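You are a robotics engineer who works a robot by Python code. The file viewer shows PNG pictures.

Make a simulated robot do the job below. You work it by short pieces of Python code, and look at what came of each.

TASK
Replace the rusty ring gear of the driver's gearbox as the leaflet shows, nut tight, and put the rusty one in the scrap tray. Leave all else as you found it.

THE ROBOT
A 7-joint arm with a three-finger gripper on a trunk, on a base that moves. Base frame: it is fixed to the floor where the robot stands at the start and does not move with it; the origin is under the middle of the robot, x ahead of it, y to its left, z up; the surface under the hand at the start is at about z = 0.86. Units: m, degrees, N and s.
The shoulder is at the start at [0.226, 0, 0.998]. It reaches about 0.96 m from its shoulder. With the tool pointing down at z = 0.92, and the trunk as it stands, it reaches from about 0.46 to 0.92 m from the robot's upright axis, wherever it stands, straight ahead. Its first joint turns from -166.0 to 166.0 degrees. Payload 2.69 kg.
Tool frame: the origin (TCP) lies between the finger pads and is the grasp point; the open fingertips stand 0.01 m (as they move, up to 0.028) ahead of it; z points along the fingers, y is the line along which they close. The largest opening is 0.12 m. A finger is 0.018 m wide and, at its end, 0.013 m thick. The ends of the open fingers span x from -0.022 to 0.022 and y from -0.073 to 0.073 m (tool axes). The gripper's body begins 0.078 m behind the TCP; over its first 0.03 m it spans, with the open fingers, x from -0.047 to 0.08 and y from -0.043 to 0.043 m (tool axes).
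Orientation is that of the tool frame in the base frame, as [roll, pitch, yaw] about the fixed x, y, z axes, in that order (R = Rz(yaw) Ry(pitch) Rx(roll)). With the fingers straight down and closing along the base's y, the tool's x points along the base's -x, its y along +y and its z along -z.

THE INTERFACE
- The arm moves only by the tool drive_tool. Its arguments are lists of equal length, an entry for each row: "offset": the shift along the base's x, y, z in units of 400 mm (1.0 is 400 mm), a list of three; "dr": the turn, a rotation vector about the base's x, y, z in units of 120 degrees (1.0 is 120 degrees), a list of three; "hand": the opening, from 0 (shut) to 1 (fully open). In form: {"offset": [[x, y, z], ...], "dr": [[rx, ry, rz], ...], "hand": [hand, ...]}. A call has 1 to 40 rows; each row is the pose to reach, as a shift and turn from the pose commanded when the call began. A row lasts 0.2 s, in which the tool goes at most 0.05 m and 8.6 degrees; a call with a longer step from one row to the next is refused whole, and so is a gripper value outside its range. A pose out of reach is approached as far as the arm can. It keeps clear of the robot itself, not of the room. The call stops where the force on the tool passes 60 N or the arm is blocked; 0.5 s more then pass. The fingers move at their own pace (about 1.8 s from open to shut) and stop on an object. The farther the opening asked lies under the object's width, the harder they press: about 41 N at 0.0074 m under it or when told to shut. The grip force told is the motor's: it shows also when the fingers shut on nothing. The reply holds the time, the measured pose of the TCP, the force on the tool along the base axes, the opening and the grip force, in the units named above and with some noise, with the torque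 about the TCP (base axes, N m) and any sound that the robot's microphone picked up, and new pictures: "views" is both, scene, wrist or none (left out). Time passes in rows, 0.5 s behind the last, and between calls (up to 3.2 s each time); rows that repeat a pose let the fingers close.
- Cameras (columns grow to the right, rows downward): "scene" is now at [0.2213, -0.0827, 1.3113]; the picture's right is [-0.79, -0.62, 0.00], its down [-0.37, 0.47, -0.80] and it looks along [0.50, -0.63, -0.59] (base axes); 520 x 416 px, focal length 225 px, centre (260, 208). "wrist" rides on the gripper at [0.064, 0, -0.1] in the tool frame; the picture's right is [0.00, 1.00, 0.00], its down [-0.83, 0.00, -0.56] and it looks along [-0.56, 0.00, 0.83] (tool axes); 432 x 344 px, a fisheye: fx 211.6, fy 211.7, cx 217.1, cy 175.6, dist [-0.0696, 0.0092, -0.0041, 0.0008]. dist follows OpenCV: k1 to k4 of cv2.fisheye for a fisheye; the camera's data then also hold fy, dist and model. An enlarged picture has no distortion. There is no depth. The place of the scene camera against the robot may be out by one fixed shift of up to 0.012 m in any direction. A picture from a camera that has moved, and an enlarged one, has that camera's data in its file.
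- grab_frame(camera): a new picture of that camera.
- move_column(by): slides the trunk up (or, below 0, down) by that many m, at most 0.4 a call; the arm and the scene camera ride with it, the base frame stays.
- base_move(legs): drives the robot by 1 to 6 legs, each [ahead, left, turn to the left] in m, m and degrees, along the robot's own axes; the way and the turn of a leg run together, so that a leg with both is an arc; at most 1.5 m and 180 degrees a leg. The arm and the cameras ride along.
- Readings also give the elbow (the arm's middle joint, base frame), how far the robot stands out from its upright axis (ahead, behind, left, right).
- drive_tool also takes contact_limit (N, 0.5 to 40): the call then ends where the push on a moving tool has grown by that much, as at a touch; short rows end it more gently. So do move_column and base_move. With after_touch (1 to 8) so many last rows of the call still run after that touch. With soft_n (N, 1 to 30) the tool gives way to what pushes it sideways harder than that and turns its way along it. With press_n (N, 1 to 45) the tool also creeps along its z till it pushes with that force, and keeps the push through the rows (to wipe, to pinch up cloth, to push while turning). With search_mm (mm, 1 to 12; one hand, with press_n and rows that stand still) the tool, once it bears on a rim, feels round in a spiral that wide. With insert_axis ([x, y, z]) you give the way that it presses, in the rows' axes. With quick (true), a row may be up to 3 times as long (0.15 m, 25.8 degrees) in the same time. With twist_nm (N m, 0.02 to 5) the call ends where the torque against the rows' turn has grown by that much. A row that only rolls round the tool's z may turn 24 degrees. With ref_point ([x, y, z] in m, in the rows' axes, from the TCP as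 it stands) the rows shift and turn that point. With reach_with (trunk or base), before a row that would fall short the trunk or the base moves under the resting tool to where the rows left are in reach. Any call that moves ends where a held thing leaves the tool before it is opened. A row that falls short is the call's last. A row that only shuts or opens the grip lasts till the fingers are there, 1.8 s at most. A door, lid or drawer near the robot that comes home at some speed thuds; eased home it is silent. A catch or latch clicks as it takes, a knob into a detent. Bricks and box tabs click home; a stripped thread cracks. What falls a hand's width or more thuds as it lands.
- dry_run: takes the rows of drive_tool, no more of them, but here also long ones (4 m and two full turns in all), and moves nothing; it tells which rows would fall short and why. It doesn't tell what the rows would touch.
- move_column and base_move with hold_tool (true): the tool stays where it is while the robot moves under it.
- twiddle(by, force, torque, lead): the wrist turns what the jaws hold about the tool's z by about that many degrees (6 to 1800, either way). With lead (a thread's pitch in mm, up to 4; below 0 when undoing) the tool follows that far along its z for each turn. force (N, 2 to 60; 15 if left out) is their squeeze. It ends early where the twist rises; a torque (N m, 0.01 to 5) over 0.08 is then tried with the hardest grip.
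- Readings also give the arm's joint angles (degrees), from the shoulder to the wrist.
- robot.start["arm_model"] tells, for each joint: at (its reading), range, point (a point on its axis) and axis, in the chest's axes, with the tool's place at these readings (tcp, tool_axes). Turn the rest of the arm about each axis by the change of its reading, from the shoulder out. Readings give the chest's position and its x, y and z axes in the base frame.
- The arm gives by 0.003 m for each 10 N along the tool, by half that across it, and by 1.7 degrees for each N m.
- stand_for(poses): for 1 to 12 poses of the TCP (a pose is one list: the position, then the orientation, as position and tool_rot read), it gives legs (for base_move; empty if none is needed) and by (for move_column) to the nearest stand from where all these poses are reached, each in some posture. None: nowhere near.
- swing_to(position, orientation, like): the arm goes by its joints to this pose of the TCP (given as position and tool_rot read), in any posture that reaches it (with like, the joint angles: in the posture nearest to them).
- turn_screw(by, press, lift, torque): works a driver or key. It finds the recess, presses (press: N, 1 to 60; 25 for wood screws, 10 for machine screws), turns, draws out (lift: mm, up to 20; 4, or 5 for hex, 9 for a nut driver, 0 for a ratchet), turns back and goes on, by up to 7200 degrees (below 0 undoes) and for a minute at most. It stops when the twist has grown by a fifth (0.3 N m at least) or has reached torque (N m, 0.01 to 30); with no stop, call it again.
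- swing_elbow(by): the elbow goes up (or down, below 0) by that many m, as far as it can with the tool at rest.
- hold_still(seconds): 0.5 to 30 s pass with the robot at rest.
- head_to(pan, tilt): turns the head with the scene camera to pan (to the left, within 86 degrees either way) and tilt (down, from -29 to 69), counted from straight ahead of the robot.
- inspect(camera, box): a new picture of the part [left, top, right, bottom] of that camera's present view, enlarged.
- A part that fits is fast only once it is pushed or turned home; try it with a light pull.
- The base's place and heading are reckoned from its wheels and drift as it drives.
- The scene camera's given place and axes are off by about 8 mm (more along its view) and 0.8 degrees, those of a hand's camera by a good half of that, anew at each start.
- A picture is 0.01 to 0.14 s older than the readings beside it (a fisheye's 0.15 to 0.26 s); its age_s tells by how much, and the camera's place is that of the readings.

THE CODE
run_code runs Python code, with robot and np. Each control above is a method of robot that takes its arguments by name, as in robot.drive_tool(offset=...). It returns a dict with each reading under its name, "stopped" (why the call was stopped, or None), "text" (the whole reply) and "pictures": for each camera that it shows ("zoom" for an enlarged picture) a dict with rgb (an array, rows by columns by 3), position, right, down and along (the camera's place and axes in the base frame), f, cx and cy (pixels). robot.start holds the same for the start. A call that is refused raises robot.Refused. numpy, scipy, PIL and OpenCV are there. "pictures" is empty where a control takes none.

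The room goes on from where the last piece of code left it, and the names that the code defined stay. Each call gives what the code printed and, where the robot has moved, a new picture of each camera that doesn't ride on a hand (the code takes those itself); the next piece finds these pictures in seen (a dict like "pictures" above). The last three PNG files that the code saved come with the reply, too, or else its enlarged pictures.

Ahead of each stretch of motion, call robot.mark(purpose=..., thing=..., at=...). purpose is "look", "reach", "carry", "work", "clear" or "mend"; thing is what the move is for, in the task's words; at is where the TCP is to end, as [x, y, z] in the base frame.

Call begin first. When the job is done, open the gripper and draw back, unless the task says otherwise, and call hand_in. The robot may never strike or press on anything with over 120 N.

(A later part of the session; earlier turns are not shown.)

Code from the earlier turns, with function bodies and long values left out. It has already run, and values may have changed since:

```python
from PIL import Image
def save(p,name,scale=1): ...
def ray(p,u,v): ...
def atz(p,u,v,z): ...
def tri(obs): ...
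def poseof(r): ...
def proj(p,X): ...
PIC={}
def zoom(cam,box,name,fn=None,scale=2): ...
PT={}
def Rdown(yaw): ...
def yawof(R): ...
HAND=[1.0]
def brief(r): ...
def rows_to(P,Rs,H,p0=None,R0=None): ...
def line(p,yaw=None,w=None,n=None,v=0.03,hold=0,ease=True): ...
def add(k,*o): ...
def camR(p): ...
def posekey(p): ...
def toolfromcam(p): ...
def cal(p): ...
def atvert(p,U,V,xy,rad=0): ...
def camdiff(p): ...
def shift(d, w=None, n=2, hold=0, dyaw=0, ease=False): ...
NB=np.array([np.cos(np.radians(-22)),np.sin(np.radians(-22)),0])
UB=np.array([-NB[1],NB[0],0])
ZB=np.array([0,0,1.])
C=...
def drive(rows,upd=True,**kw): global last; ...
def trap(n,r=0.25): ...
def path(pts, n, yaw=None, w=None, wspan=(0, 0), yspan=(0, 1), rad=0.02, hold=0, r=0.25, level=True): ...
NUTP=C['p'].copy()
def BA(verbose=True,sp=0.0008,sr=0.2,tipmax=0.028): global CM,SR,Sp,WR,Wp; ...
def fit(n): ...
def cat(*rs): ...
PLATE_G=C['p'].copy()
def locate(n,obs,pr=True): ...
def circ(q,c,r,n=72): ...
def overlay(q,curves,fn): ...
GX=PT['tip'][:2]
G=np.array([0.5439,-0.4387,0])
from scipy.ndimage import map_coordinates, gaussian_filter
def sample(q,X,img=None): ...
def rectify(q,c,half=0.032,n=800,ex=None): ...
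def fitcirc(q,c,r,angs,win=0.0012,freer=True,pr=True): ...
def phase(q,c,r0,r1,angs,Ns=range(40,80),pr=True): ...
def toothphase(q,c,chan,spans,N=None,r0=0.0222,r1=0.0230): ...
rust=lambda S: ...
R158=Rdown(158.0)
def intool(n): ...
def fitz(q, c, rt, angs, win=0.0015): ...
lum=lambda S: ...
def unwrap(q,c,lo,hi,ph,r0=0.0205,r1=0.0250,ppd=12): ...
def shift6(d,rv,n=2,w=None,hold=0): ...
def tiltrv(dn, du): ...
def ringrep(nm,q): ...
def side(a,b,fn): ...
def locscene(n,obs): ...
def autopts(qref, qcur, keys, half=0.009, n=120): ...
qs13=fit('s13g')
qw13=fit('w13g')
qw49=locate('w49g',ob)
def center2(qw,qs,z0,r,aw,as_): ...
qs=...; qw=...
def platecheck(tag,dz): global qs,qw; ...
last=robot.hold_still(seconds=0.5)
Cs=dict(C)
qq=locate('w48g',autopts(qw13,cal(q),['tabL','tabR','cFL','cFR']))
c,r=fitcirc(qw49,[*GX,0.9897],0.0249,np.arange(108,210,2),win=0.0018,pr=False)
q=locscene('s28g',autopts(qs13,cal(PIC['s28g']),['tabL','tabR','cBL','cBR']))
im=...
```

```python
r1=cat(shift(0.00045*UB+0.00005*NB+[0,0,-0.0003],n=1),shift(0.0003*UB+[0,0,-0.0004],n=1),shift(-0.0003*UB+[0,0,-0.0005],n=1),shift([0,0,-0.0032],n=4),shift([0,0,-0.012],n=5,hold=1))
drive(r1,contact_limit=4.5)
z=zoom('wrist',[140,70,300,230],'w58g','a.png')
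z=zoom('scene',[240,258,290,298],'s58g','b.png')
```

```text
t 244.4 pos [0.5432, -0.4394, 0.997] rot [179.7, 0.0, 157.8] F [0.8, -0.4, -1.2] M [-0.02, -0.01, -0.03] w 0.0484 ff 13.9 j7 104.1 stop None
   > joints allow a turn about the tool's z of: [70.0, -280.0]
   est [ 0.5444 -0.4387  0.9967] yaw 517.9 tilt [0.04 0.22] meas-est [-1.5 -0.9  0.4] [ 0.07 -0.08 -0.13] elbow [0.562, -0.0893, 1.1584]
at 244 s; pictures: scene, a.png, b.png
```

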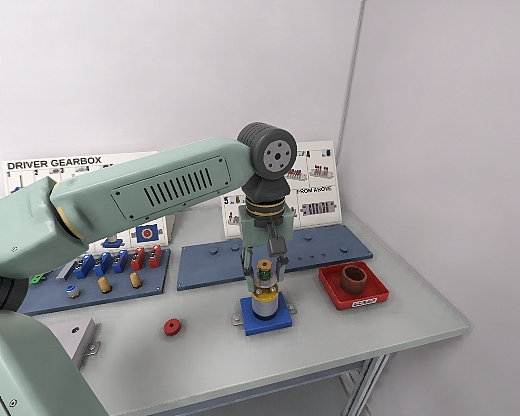

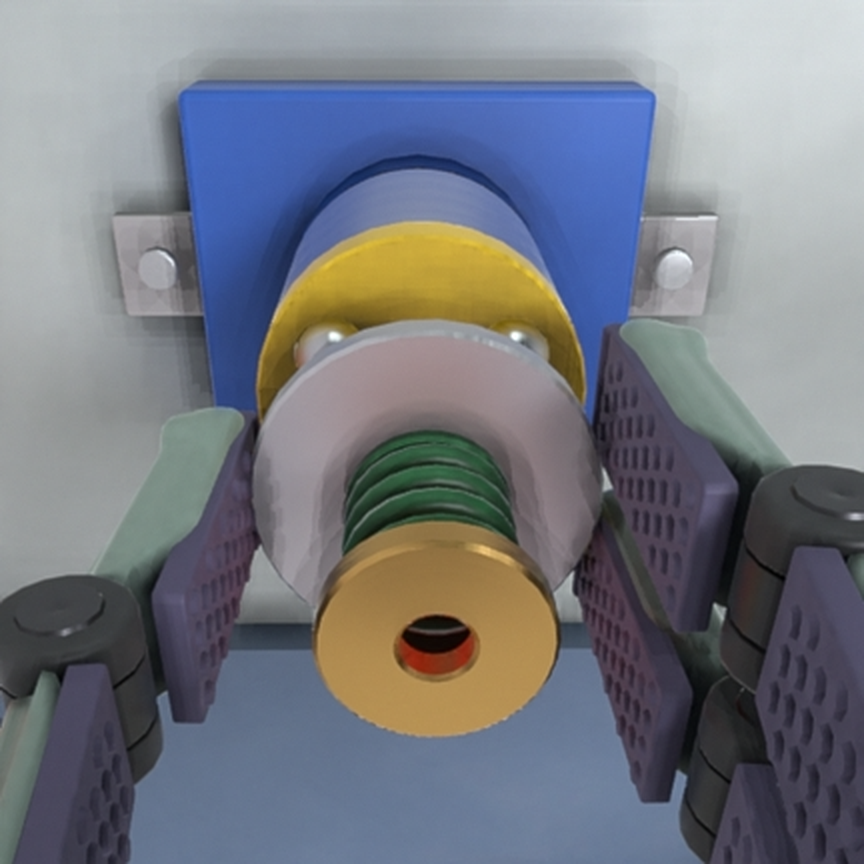

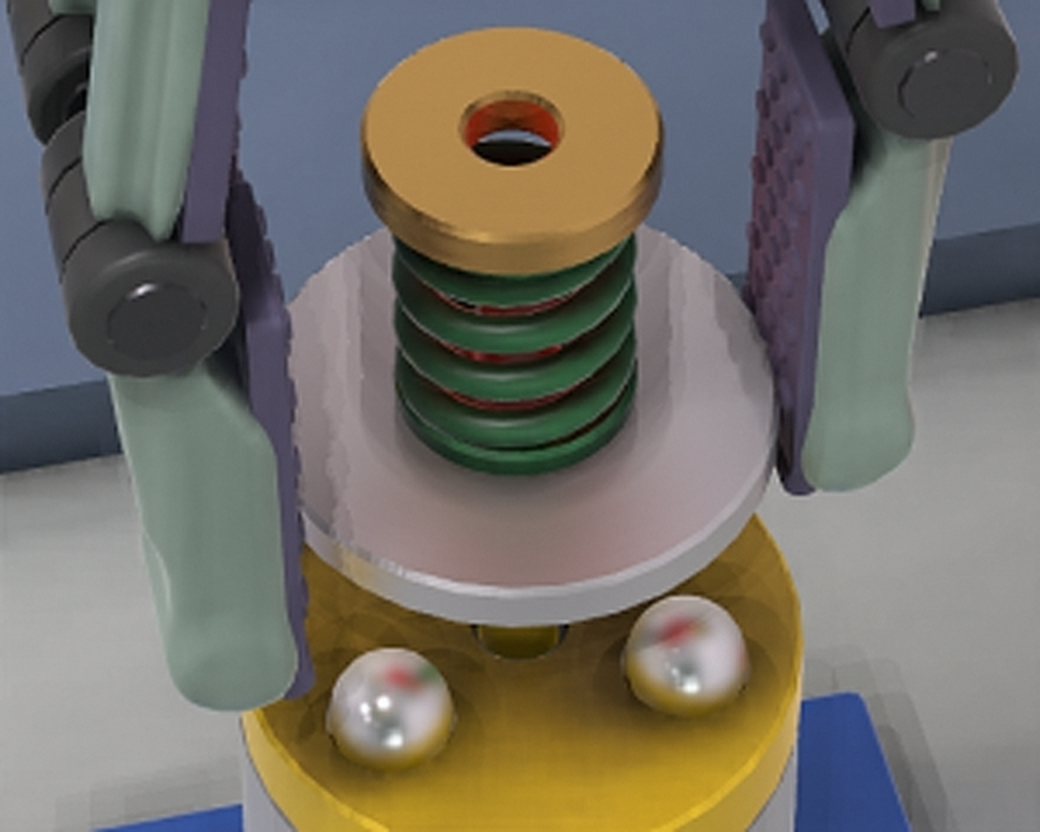

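```python
platecheck('59',0.0195)
for nm,a,b,dz in [('13',qw13,qs13,0),('59',qw,qs,0.0195)]:
    print(nm,'washer bottom near edge'); center2(a,b,0.987+dz,0.014,np.arange(108,210,2),np.arange(90,200,2))
print('hole'); center2(qw,qs,0.991+0.0195,0.0049,np.arange(0,360,6),np.arange(0,360,6))
overlay(qw,[circ(qw,[*GX,0.991+0.0195],0.0137),circ(qw,[*GX,0.991+0.0195],0.0049,24),circ(qw,[*GX,0.9545+0.0195],0.0249),circ(qw,[*GX,0.987+0.0195],0.014)],'a.png')
overlay(qw13,[circ(qw13,[*GX,0.991],0.0137),circ(qw13,[*GX,0.991],0.0049,24),circ(qw13,[*GX,0.9545],0.0249),circ(qw13,[*GX,0.987],0.014)],'b.png')
```

```text
w59 tool [ 0.5452 -0.4388  0.9973] d [ 0.83 -0.06  0.66] [ 0.03 -0.05 -0.17] res 0.3 tip in tool [ 0.02  0.08 -4.06] axis@0.95 [ 0.01 -0.18 52.35]
  wrist [  1.38   0.08 -27.41] 25.44 scene [  0.86   0.01 -27.41] 24.92 tri [  1.67  -0.03 -28.16] [0.0002 0.0002]
  wrist [2.73 0.49 8.59] 14.04 scene [2.03 0.17 8.59] 13.88 tri [2.37 0.31 8.62] [0.0003 0.0003]
13 washer bottom near edge
  wrist [ -0.69   0.14 -14.41] 13.3 scene [  0.1    0.03 -14.41] 14.07 tri [ -1.49   0.24 -12.91] [0.0002 0.0002]
59 washer bottom near edge
  wrist [2.19 0.57 5.09] 14.44 scene [1.46 0.41 5.09] 13.97 tri [2.32 0.42 4.54] [0.0003 0.0003]
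hole
  wrist [0.32 0.45 9.09] 3.06 scene [2.02 0.19 9.09] 4.84 tri [-1.29  0.62 11.84] [0.0005 0.0005]
at 244 s; pictures: a.png, b.png
```

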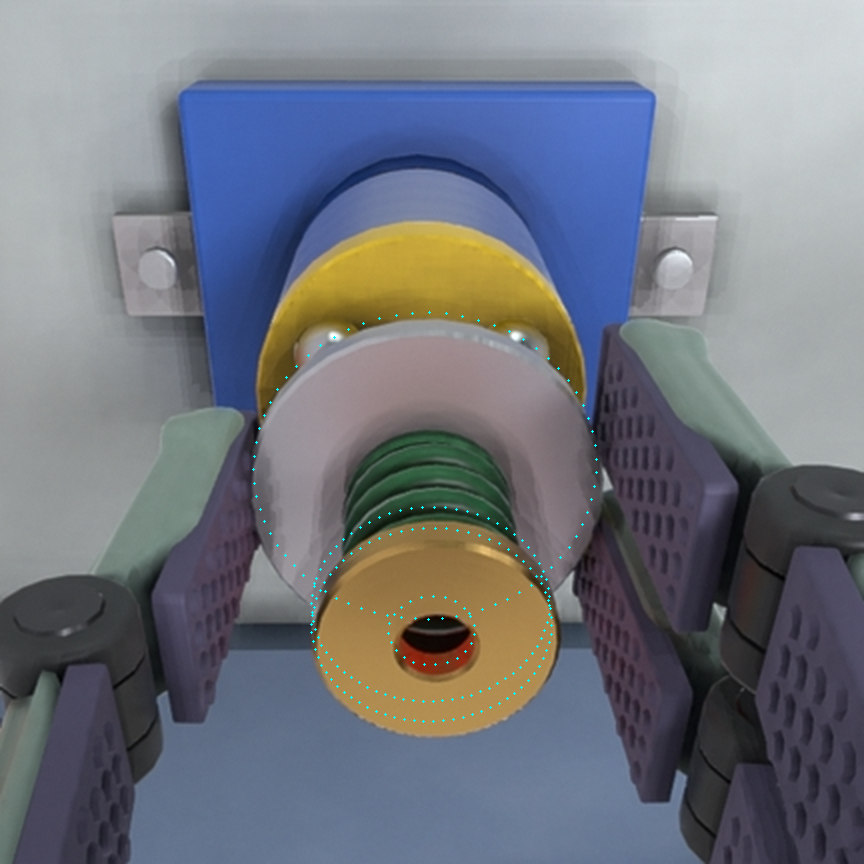

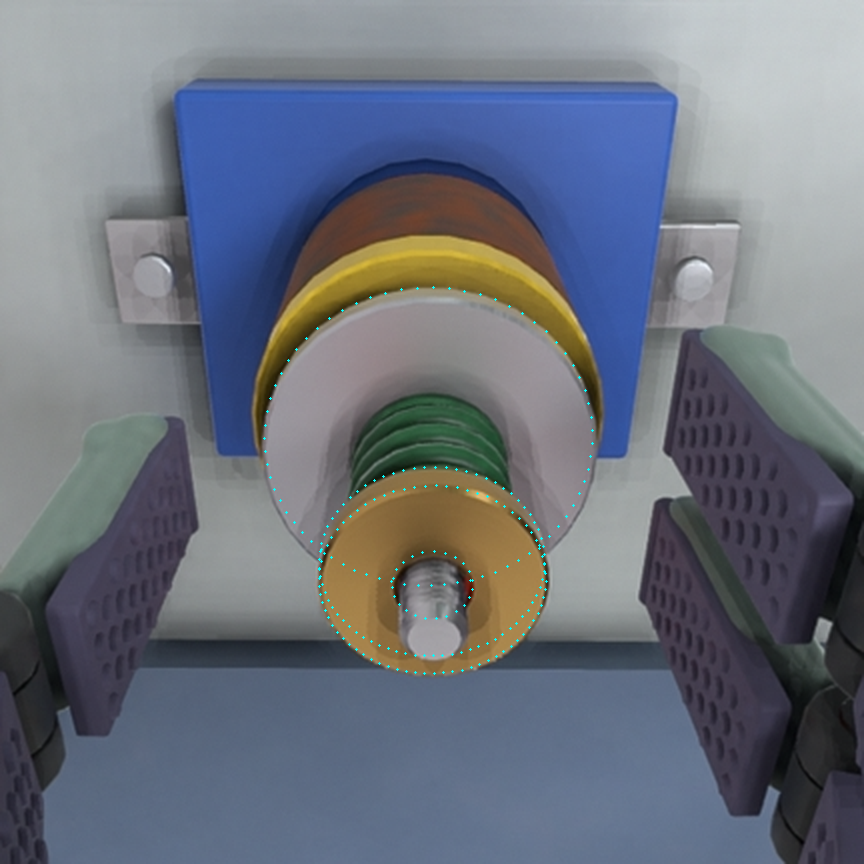

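```python
r1=cat(shift6(-0.0005*NB-0.00015*UB+[0,0,-0.003],tiltrv(1.0,0.4),n=2),shift([0,0,-0.0105],n=7,hold=1))
drive(r1,contact_limit=4.5)
z=zoom('wrist',[140,70,300,230],'w60g','a.png')
z=zoom('scene',[240,260,290,300],'s60g','b.png')
z=zoom('wrist',[190,160,250,220],'w60z','c.png')
```

```text
t 246.6 pos [0.5438, -0.4398, 0.9812] rot [179.5, 1.1, 157.9] F [0.0, -0.2, -1.4] M [0.01, -0.01, -0.02] w 0.0484 ff 14.4 j7 103.2 stop None
   > joints allow a turn about the tool's z of: [70.0, -280.0]
   est [ 0.5438 -0.4389  0.9828] yaw 517.9 tilt [1.13 0.2 ] meas-est [-0.  -1.1 -2. ] [-0.16 -0.09 -0.02] elbow [0.5668, -0.082, 1.1539]
at 247 s; pictures: scene, a.png, b.png, c.png
```

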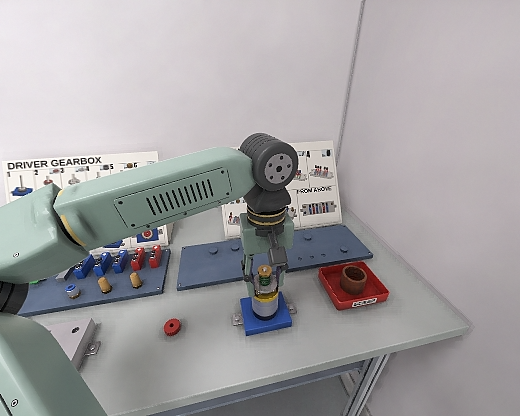

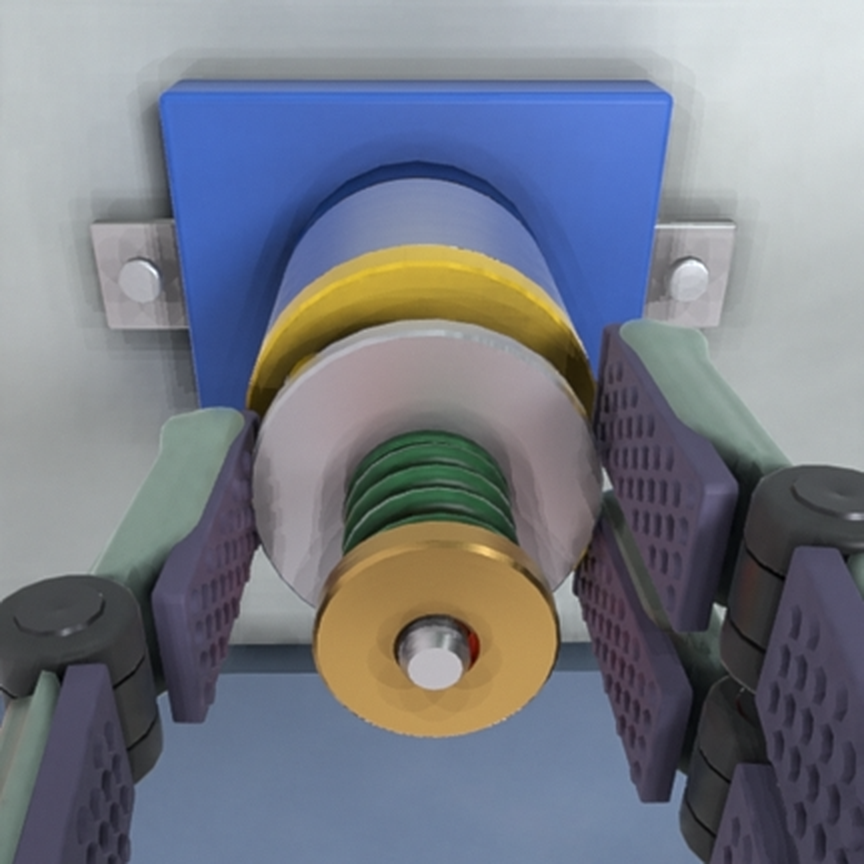

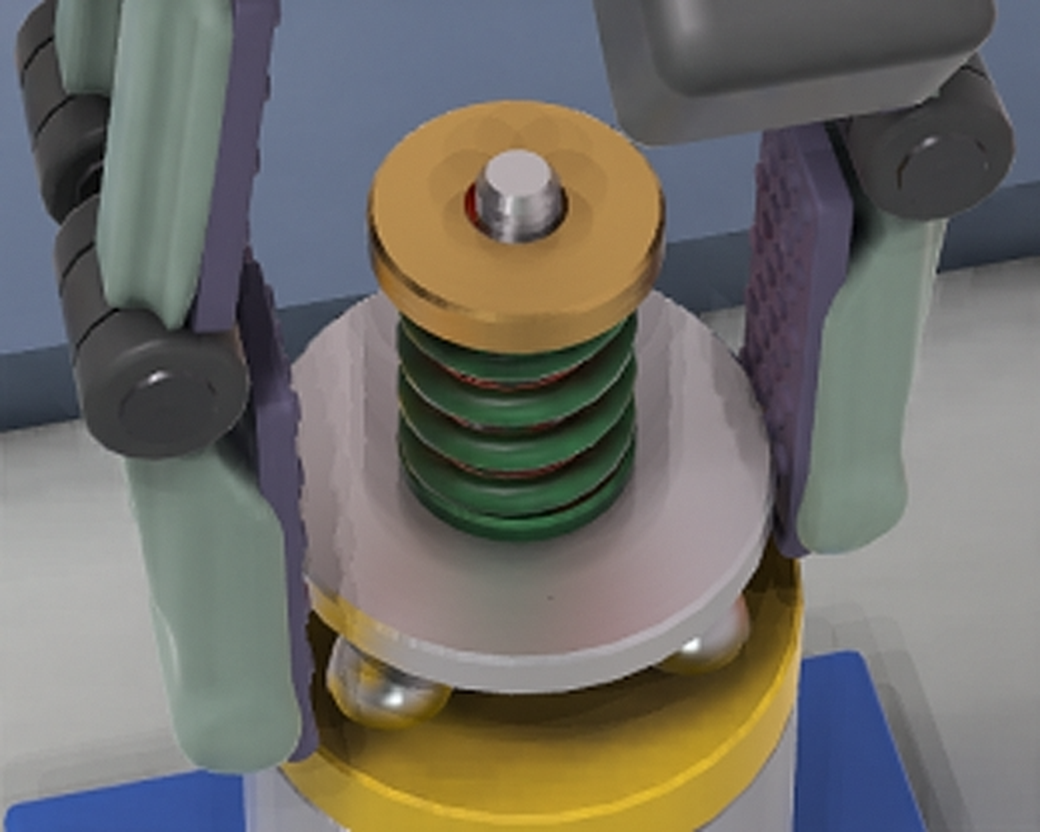

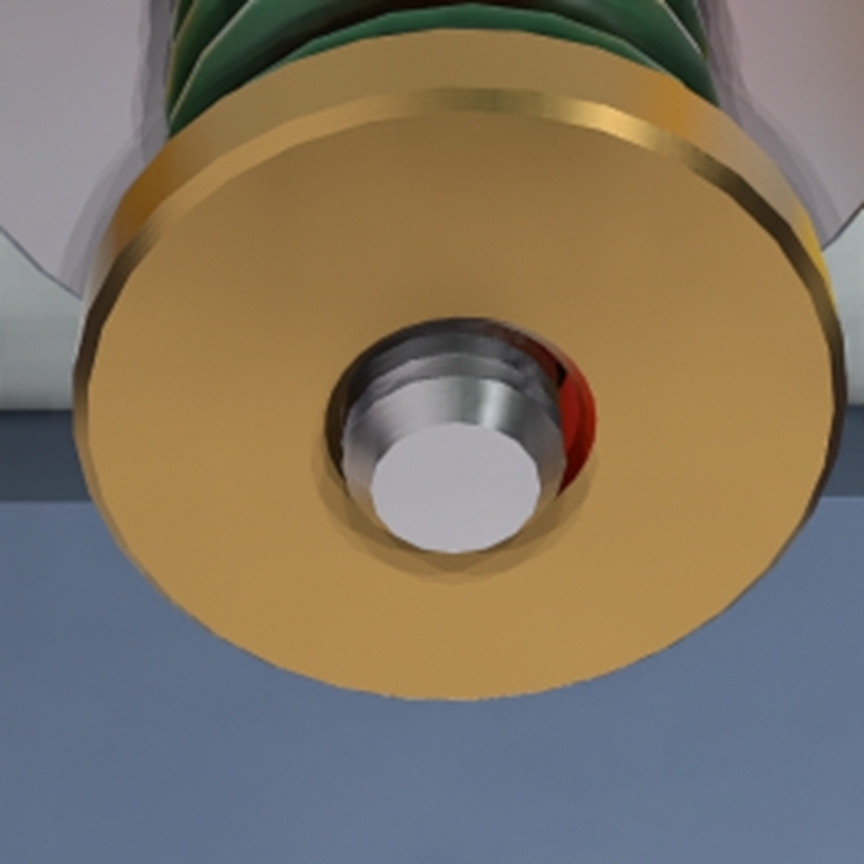

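```python
drive(shift([0,0,-0.009],n=9),contact_limit=3)
z=zoom('wrist',[140,70,300,230],'w61g','a.png')
z=zoom('scene',[222,265,308,334],'s61g'); side('s14g','s61g','b.png')
```

```text
t 248.9 pos [0.5446, -0.4393, 0.9765] rot [179.5, 1.1, 157.9] F [-0.2, -0.8, 0.1] M [-0.05, 0.03, 0.0] w 0.0484 ff 13.7 j7 103.0 stop stopped in row 9: the force on the tool changed by as much as was asked; the commanded pose now lies on the row's line, as far along as the tool got
   > joints allow a turn about the tool's z of: [70.0, -280.0]
   > stopped in row 9: the force on the tool changed by as much as was asked; the commanded pose now lies on the row's line, as far along as the tool got
   est [ 0.544  -0.439   0.9765] yaw 517.9 tilt [1.13 0.18] meas-est [ 0.8 -0.4  0. ] [-0.15 -0.08 -0.02] elbow [0.566, -0.083, 1.1515]
at 249 s; pictures: scene, a.png, b.png
```

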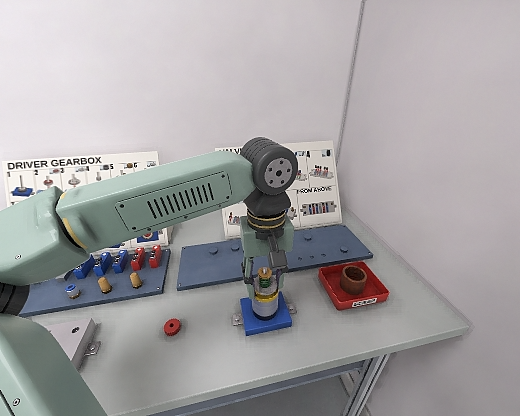

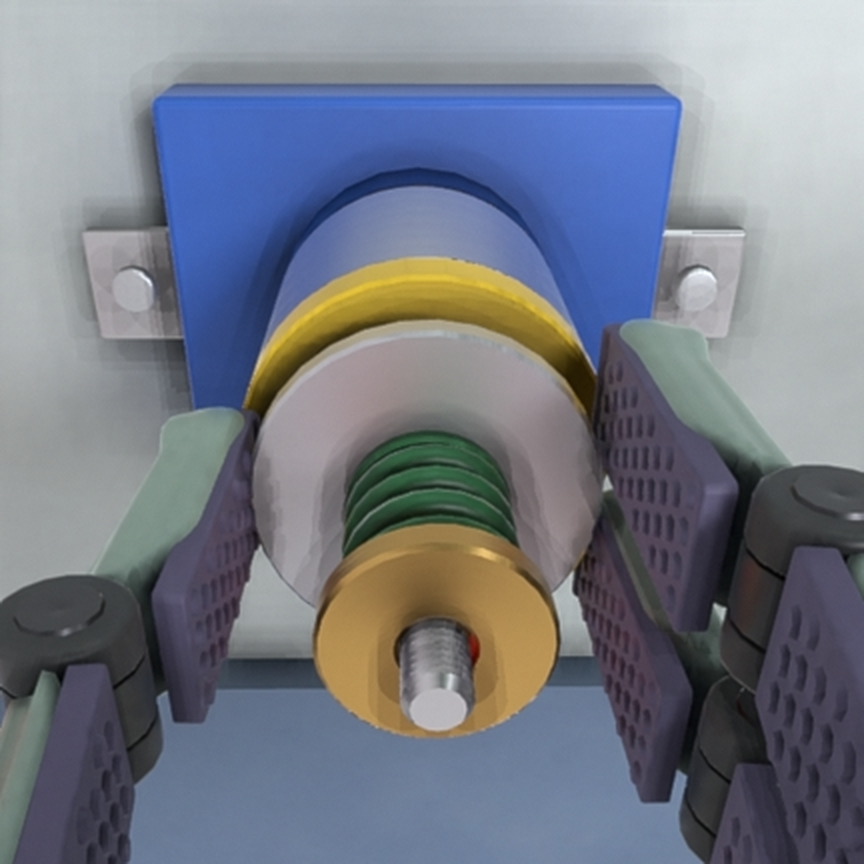

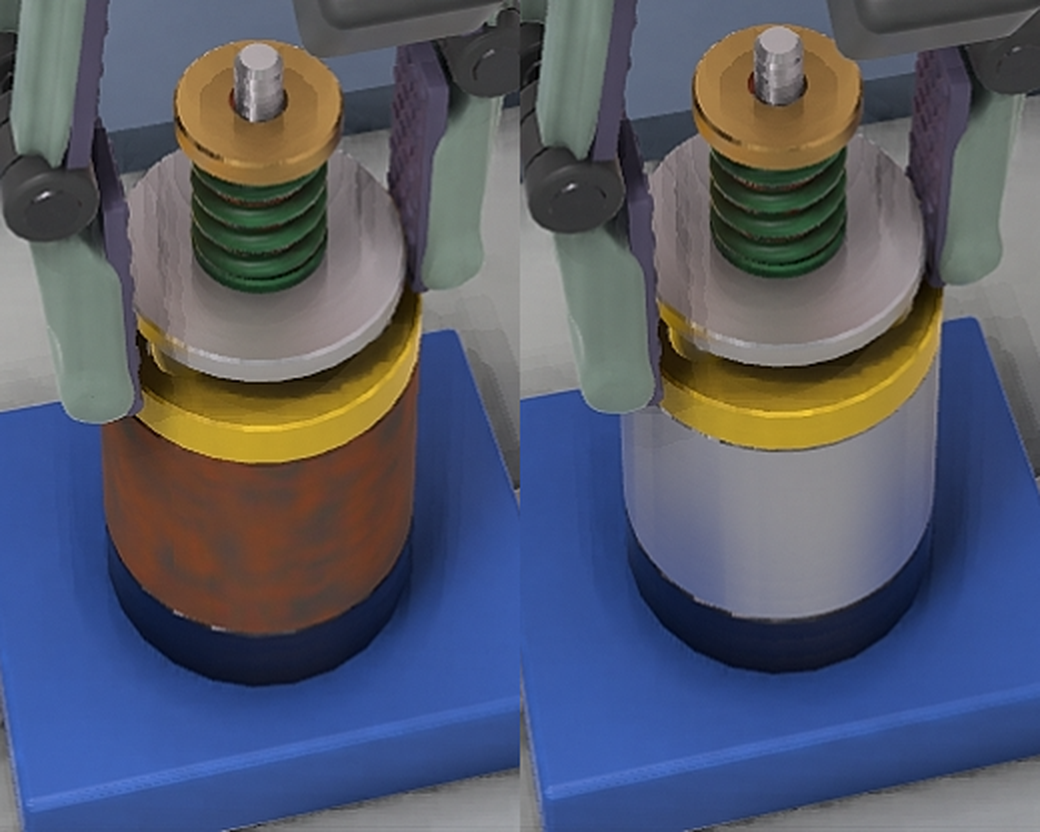

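```python
robot.mark(purpose='clear',thing='pressure plate with spring and washer',at=(C['p']+[0,0,0.07]).tolist())
drive(shift([0,0,0],w=0.064,n=1))
z=zoom('scene',[222,265,308,334],'s62g'); side('s13g','s62g','b.png')
robot.mark(purpose='reach',thing='nut',at=(NUTP+[0,0,0.002]).tolist())
rows=path([C['p']*[1,1,0]+[0,0,1.062],NUTP*[1,1,0]+[0,0,1.04],NUTP*[1,1,0]+[0,0,0.912]],21,yaw=518+95,w=0.046,wspan=(0.5,0.8),yspan=(0.24,0.95),rad=[0.03,0.10])
print(np.c_[((np.array(rows['offset'])*0.4+C['p']-G)@np.c_[NB,UB,ZB]).round(3),np.array(rows['dr'])[:,2]*120][2:12])
print(robot.dry_run(**rows)['text'])
drive(rows)
z=zoom('wrist',[160,80,280,200],'w63n','a.png')
```

```text
t 249.4 pos [0.5446, -0.4393, 0.9765] rot [179.5, 1.0, 157.9] F [-0.4, 0.1, 0.2] M [0.02, 0.01, -0.01] w 0.064 ff 0.0 j7 103.0 stop None
   > mean force: [0.16, -0.3, 0.06]
   > joints allow a turn about the tool's z of: [70.0, -280.0]
   est [ 0.5441 -0.4391  0.9765] yaw 517.9 tilt [1.13 0.17] meas-est [ 0.6 -0.3  0. ] [-0.09  0.02 -0.01] elbow [0.566, -0.083, 1.1515]
[[ 0.     -0.      0.997   0.    ]
 [ 0.     -0.      1.012   0.    ]
 [ 0.     -0.      1.032   0.    ]
 [ 0.001   0.007   1.054   1.9976]
 [ 0.002   0.029   1.059   7.9903]
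 [ 0.003   0.053   1.056  15.1815]
 [ 0.004   0.076   1.054  22.3728]
 [ 0.005   0.099   1.051  29.564 ]
 [ 0.006   0.122   1.047  36.7551]
 [ 0.007   0.144   1.039  43.9463]]
every row is in reach
t 254.1 pos [0.6272, -0.2575, 0.912] rot [-180.0, 0.0, -106.6] F [-0.1, 0.2, -0.1] M [0.03, -0.02, -0.01] w 0.0459 ff 0.1 j7 39.3 stop None
   > joints allow a turn about the tool's z of: [140.0, -20.0]
   est [ 0.6276 -0.2576  0.912 ] yaw 613.0 tilt [-0.  0.] meas-est [-0.6  0.1  0. ] [-0.  -0.   0.4] elbow [0.4588, 0.0633, 1.1306]
at 254 s; pictures: scene, b.png, a.png
```

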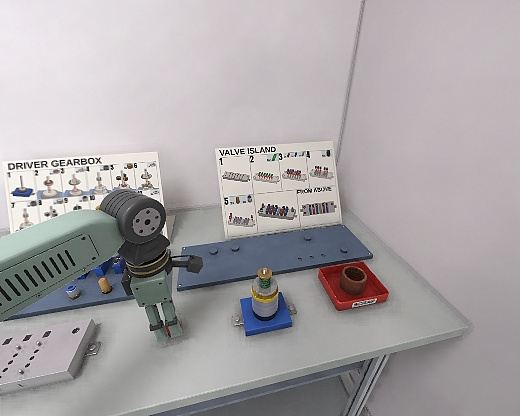

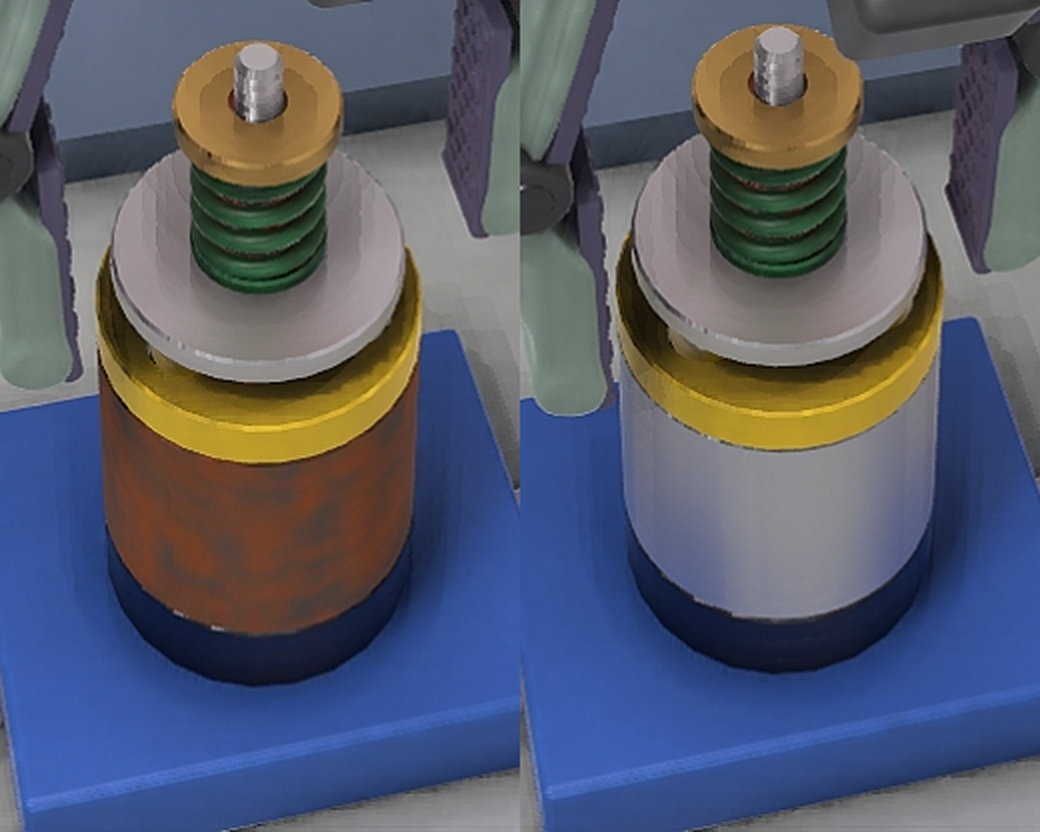

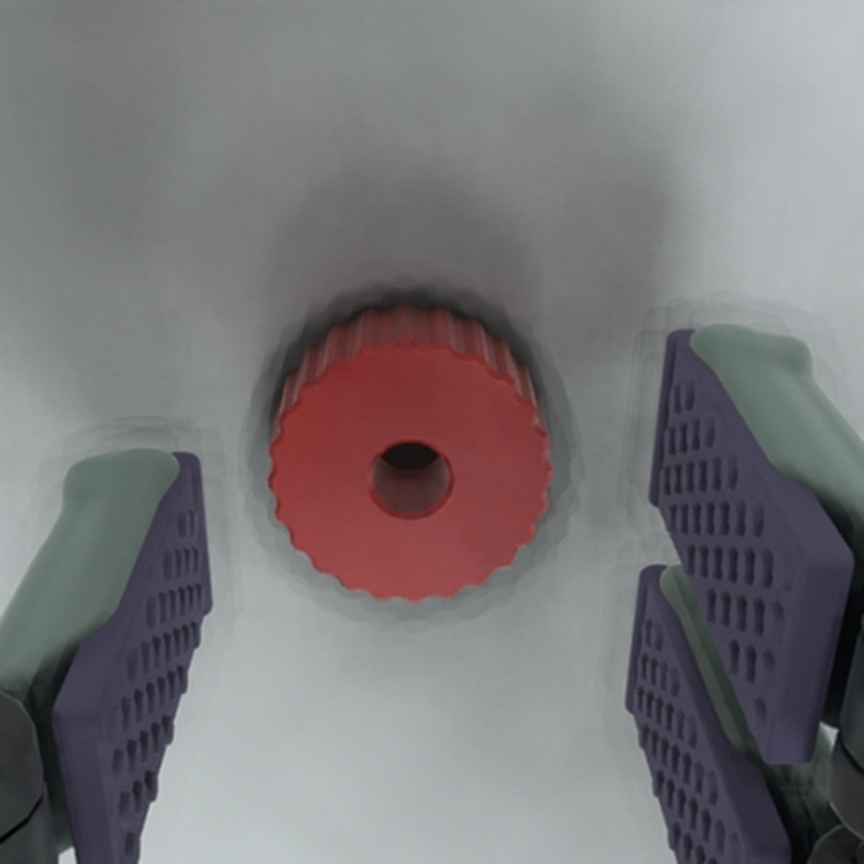

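```python
qn=intool('w63n'); X=atz(qn,411/2,479/2,-(C['p'][2]-0.872)); a=R158.T@X; print(a)
q12=intool('w12n'); print(R158.T@atz(q12,429/2,434/2,-(0.8881-0.872)))
q10=intool('w10g'); print(R158.T@atz(q10,427/2,444/2,-(0.8881-0.872)+0.0013))
d=C['R']@np.array([a[0]-0.0,a[1]-0.0001,0]); d[2]=0.8893-C['p'][2]; print(d)
drive(shift(d,w=0.040,n=5,ease=True),contact_limit=4)
if not last['stopped']: drive(shift([0,0,0],w=0.023,n=1,hold=3))
z=zoom('wrist',[160,100,280,220],'w64n','a.png')
```

```text
[ 0.0006 -0.0015  0.04  ]
[0.0003 0.0001 0.0161]
[-0.0001 -0.0001  0.0148]
[ 0.0014 -0.001  -0.0227]
t 255.5 pos [0.629, -0.2579, 0.8894] rot [179.9, 0.0, -106.6] F [-0.7, 0.0, -1.3] M [0.03, -0.01, 0.01] w 0.0401 ff 0.1 j7 38.7 stop None
   > joints allow a turn about the tool's z of: [140.0, -30.0]
   est [ 0.629  -0.2584  0.8893] yaw 613.1 tilt [-0.01  0.  ] meas-est [0.  0.7 0.1] [0.03 0.1  0.35] elbow [0.4627, 0.0643, 1.1197]
t 257.1 pos [0.629, -0.258, 0.8894] rot [-180.0, 0.0, -106.6] F [-0.6, 0.3, 1.1] M [-0.03, 0.0, 0.0] w 0.0296 ff 31.5 j7 38.7 stop None
   > mean force: [-0.16, -0.04, -0.09]
   > joints allow a turn about the tool's z of: [140.0, -30.0]
   est [ 0.629  -0.2583  0.8893] yaw 613.1 tilt [-0.01  0.  ] meas-est [0.  0.4 0.1] [-0.   -0.01  0.31] elbow [0.4627, 0.0643, 1.1197]
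at 257 s; pictures: scene, a.png
```

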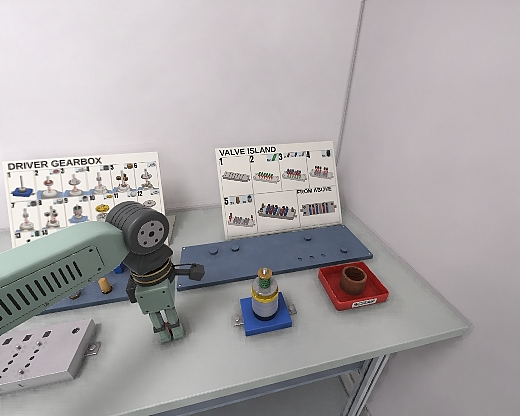

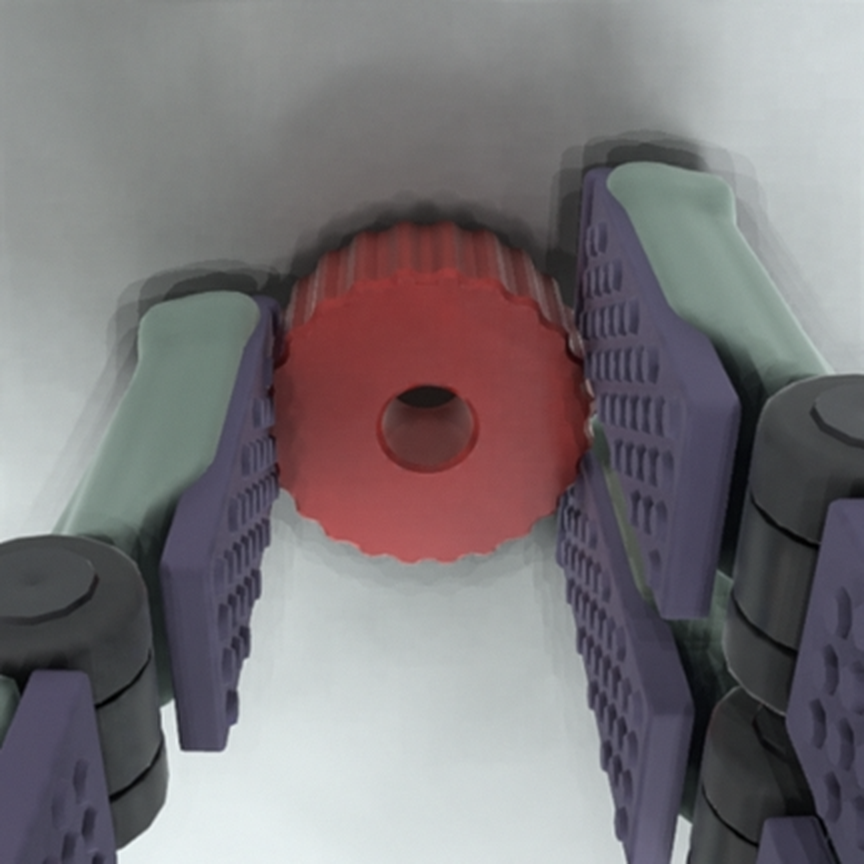

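```python
robot.mark(purpose='carry',thing='nut',at=[0.544,-0.439,1.026])
T=np.array([0.5442,-0.4388,0])
rows=path([C['p']*[1,1,0]+[0,0,1.04],T+[0,0,1.055],T+[0,0,1.036]],25,yaw=720,yspan=(0.3,0.95),rad=[0.10,0.016],r=0.3)
print(np.c_[((np.array(rows['offset'])*0.4+C['p']-G)@np.c_[NB,UB,ZB]).round(3),np.array(rows['dr'])[:,2]*120][7:])
t=robot.dry_run(**rows)['text']; print(t)
if 'every row is in reach' in t:
    drive(rows)
    z=zoom('wrist',[140,70,300,230],'w65g','a.png'); z=zoom('wrist',[160,100,280,220],'w65n')
    z=zoom('scene',[222,255,308,324],'s65','b.png')
```

```text
[[  0.011    0.197    0.969    0.    ]
 [  0.011    0.192    0.987    1.9763]
 [  0.01     0.184    1.004    7.9053]
 [  0.01     0.172    1.019   15.4943]
 [  0.009    0.158    1.03    23.0834]
 [  0.008    0.141    1.039   30.6724]
 [  0.007    0.123    1.044   38.2615]
 [  0.006    0.105    1.047   45.8505]
 [  0.005    0.086    1.049   53.4396]
 [  0.004    0.067    1.05    61.0286]
 [  0.003    0.049    1.051   68.6177]
 [  0.002    0.032    1.053   76.2067]
 [  0.001    0.019    1.054   83.7958]
 [  0.001    0.008    1.053   91.3848]
 [  0.       0.001    1.047   98.9739]
 [  0.       0.       1.041  104.9028]
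 [  0.       0.       1.037  106.8791]
 [  0.       0.       1.036  106.8791]]
every row is in reach
t 262.4 pos [0.5437, -0.4394, 1.0368] rot [-179.8, 0.0, 0.1] F [-0.2, -0.6, -0.5] M [-0.03, 0.02, -0.01] w 0.0296 ff 31.3 j7 -97.7 stop None
   > joints allow a turn about the tool's z of: [270.0, -80.0]
   est [ 0.5441 -0.439   1.0362] yaw 720.0 tilt [-0.    0.02] meas-est [-0.5 -0.6  0.8] [0.2 0.  0.1] elbow [0.5622, -0.097, 1.1668]
at 262 s; pictures: scene, a.png, b.png
```

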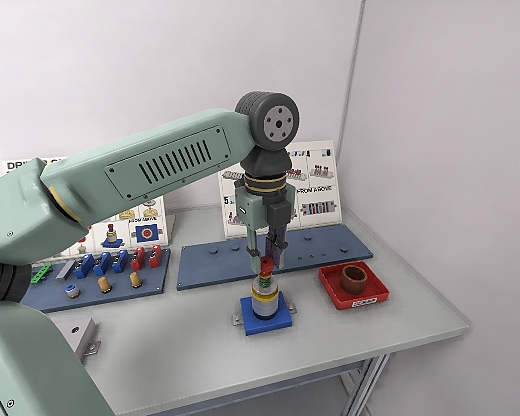

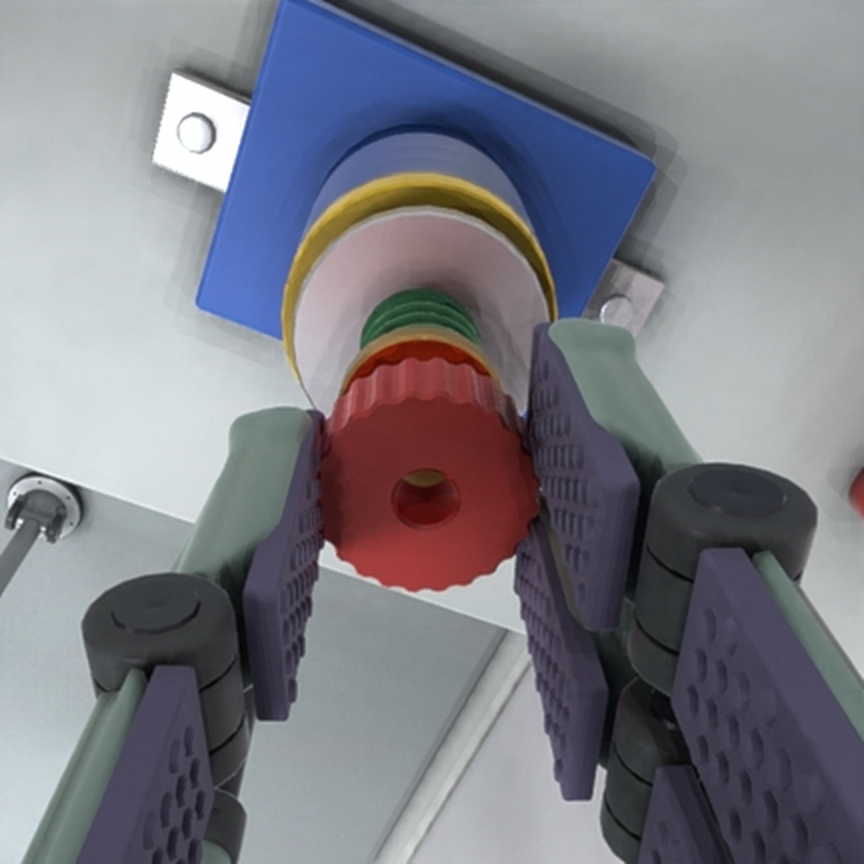

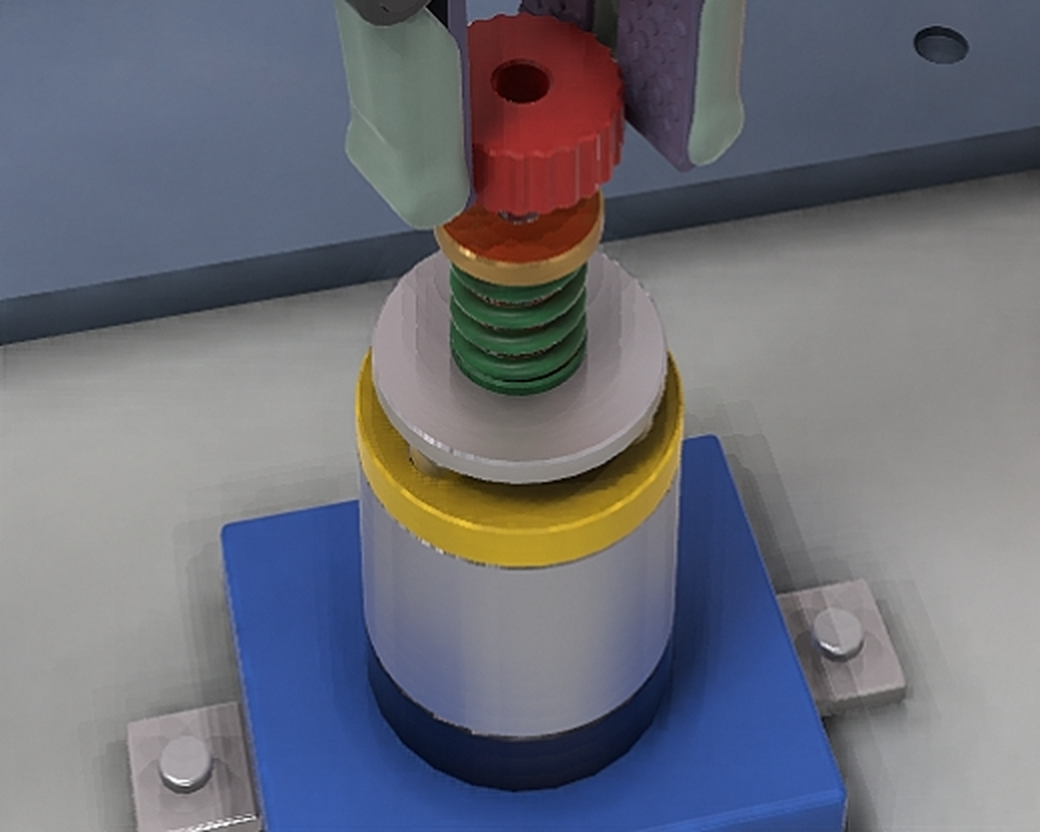

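```python
qs=locscene('s65',autopts(qs13,cal(PIC['s65']),['tabL','tabR','cBL','cBR']))
qw=locate('w65g',dict(tabL=(196,134),tabR=(617,312),cBR=(654,166),cFL=(197,305)))
X,e=tri([(qw,426/2,499/2),(qs,521/2,81/2)]); print(((X-PT['tip'])@np.c_[NB,UB,ZB]*1000).round(2),e, qw['tR'].T@(X-qw['tp']))
# relative to the plate and washer as seen in these same pictures
c,r=fitcirc(qw,[*GX,0.9545],0.0249,np.arange(-60,60,2),win=0.0015,pr=False); print('plate w',((c-PT['tip'])@np.c_[NB,UB]*1000).round(2),r)
c,r=fitcirc(qs,[*GX,0.9545],0.0249,np.arange(90,200,2),win=0.0015,pr=False); print('plate s',((c-PT['tip'])@np.c_[NB,UB]*1000).round(2),r)
# how the nut turned in the fingers while it was first loosened
for n,uv in [('w4g',(410.5,438)),('w5g',(437,441)),('w6g',(436.5,435)),('w7g',(430,423))]:
    q=intool(n); c=atz(q,uv[0]/2,uv[1]/2,-0.015); a,S=phase(q,c,0.0153,0.0160,np.arange(-75,30,0.25)); s=S[:,0]-S[:,1]; s=s-gaussian_filter(s,50); w=np.hanning(len(s))
    Ns=np.arange(18,40,0.5); F=[abs(np.sum(w*s*np.exp(-1j*k*a))) for k in Ns]; N=Ns[np.argmax(F)]; print(n,N,[round((-np.degrees(np.angle(np.sum(w*s*np.exp(-1j*k*a))))/k)%(360/k),2) for k in (26,28,30)])
```

```text
w65g tool [ 0.5448 -0.4389  1.0371] d [0.71 0.08 0.87] [ 0.03 -0.02 -0.17] res 1.8 tip in tool [ 0.42 -0.14 35.7 ] axis@0.95 [ 0.39 -0.09 92.11]
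[-0.68 -0.27 16.94] [0.00013995968534334926, 0.00013995968534337812] [-0.0003 -0.0001  0.0188]
plate w [-0.08 -0.19] 0.02500518069686039
plate s [-0.04  0.01] 0.024735019654728376
w4g 24.0 [np.float64(3.71), np.float64(1.82), np.float64(11.7)]
w5g 24.0 [np.float64(3.76), np.float64(1.78), np.float64(11.72)]
w6g 24.0 [np.float64(9.97), np.float64(7.52), np.float64(4.64)]
w7g 24.0 [np.float64(13.42), np.float64(10.93), np.float64(9.12)]
at 262 s; pictures: none, as the robot has not moved
```

```python
drive(cat(shift(0.0004*NB+0.00015*UB+[0,0,-0.0015],n=1),shift([0,0,-0.0125],n=10)),contact_limit=3.5)
z=zoom('wrist',[160,100,280,220],'w66n','a.png')
z=zoom('scene',[240,255,290,295],'s66','b.png')
```

```text
t 264.7 pos [0.5446, -0.4387, 1.0284] rot [-179.8, 0.0, 0.0] F [0.4, 0.2, 0.2] M [-0.07, -0.02, 0.0] w 0.0296 ff 31.3 j7 -97.7 stop stopped in row 9: the force on the tool changed by as much as was asked; the commanded pose now lies on the row's line, as far along as the tool got
   > joints allow a turn about the tool's z of: [270.0, -80.0]
   > stopped in row 9: the force on the tool changed by as much as was asked; the commanded pose now lies on the row's line, as far along as the tool got
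   est [ 0.5445 -0.4389  1.0284] yaw 720.0 tilt [-0.    0.04] meas-est [0.1 0.3 0. ] [ 0.18  0.   -0.01] elbow [0.5602, -0.0898, 1.1591]
at 265 s; pictures: scene, a.png, b.png
```

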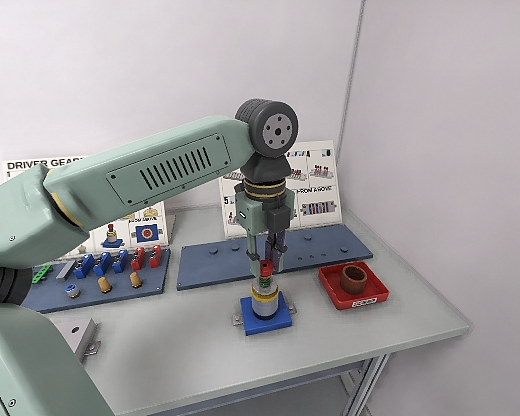

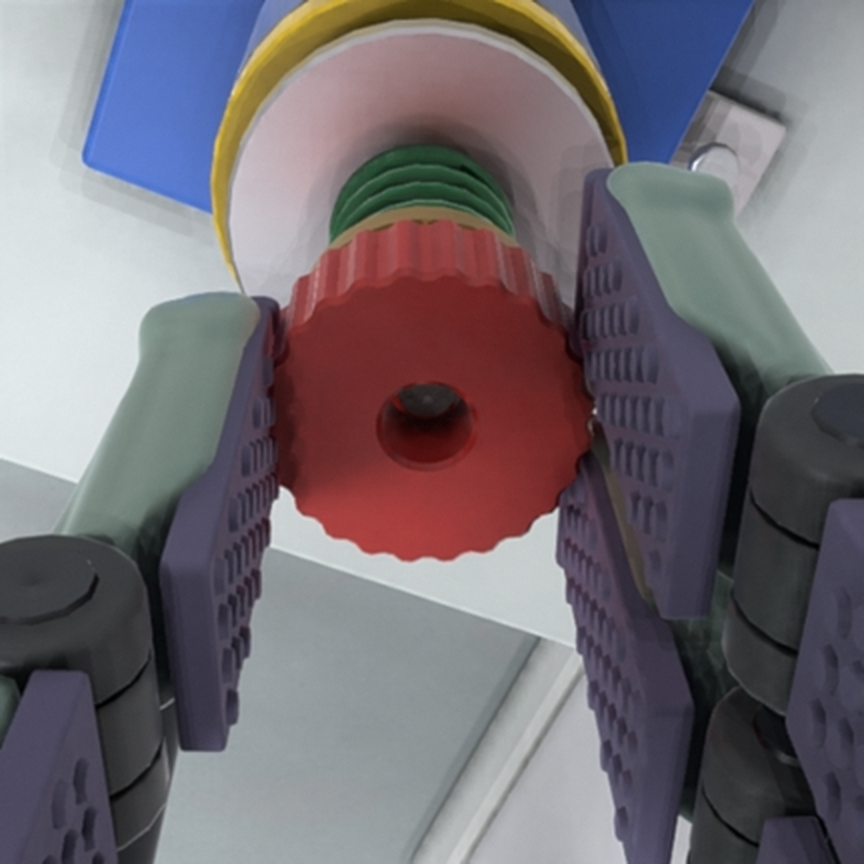

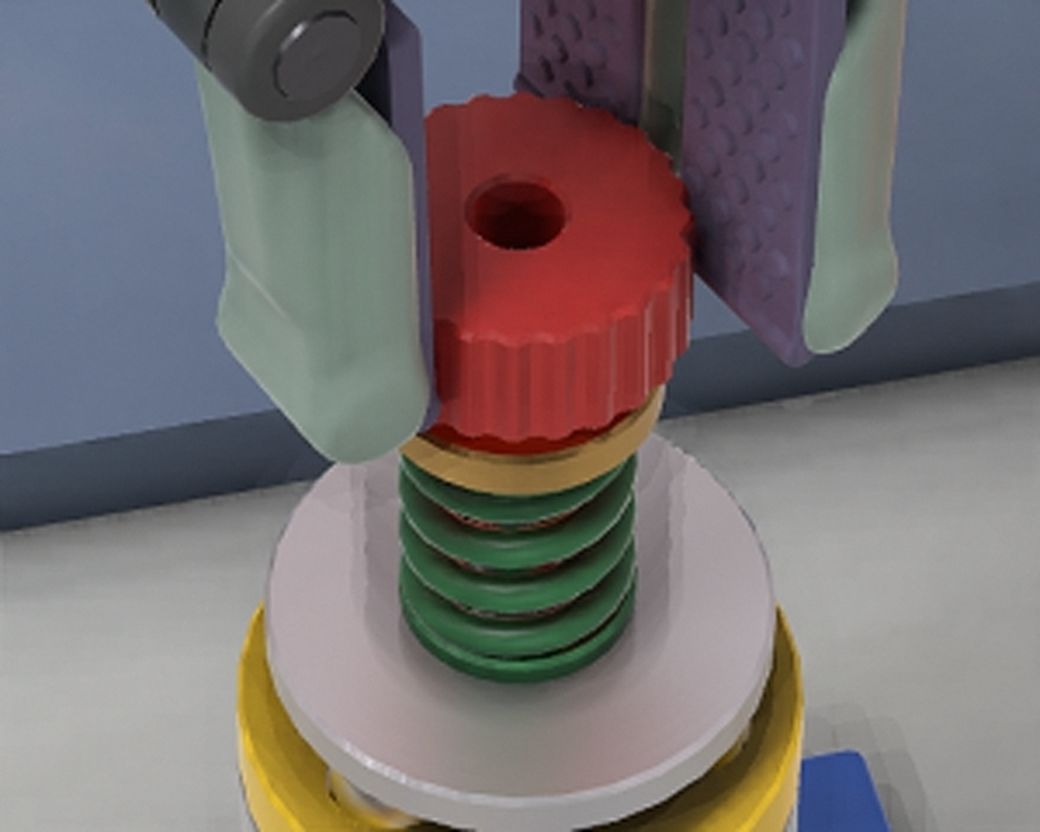

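```python
def nuttop(tag):
    zoom('scene',[222,255,308,324],'s'+tag); q=locscene('s'+tag,autopts(qs13,cal(PIC['s'+tag]),['tabL','tabR','cBL','cBR'])); return q
q=nuttop('66b'); p=cal(PIC['s66']); dd=q['position']-cal(PIC['s66b'])['position']; p['position']=q['position']; p['right'],p['down'],p['along']=q['right'],q['down'],q['along']
print('nut top now',atvert(p,518,211,GX,0),'at start',atvert(fit('s4f'),519,265,GX,0))
robot.mark(purpose='work',thing='nut',at=[0.5445,-0.4389,1.023])
n=18; s=trap(n,0.2)
rows=dict(offset=[[0,0,0]]*n,dr=[[0,0,-255*a/120] for a in s],hand=[HAND[0]]*n)
drive(rows,press_n=3.5,twist_nm=0.25)
z=zoom('wrist',[160,100,280,220],'w67n','a.png')
q=nuttop('67'); save(PIC['s67'],'b.png',2)
```

```text
nut top now 1.0090785796623554 at start 1.004772475879733
t 268.7 pos [0.5451, -0.4378, 1.0258] rot [180.0, 0.0, 105.0] F [0.5, -0.4, 3.4] M [0.03, -0.02, 0.02] w 0.0296 ff 31.2 j7 148.5 stop None
   > joints allow a turn about the tool's z of: [20.0, -330.0]
   est [ 0.5447 -0.4385  1.0258] yaw 825.0 tilt [-0.04 -0.01] meas-est [0.6 1.1 0. ] [ 0.01 -0.04 -0.01] elbow [0.6066, -0.1275, 1.0888]
at 269 s; pictures: scene, a.png, b.png
```

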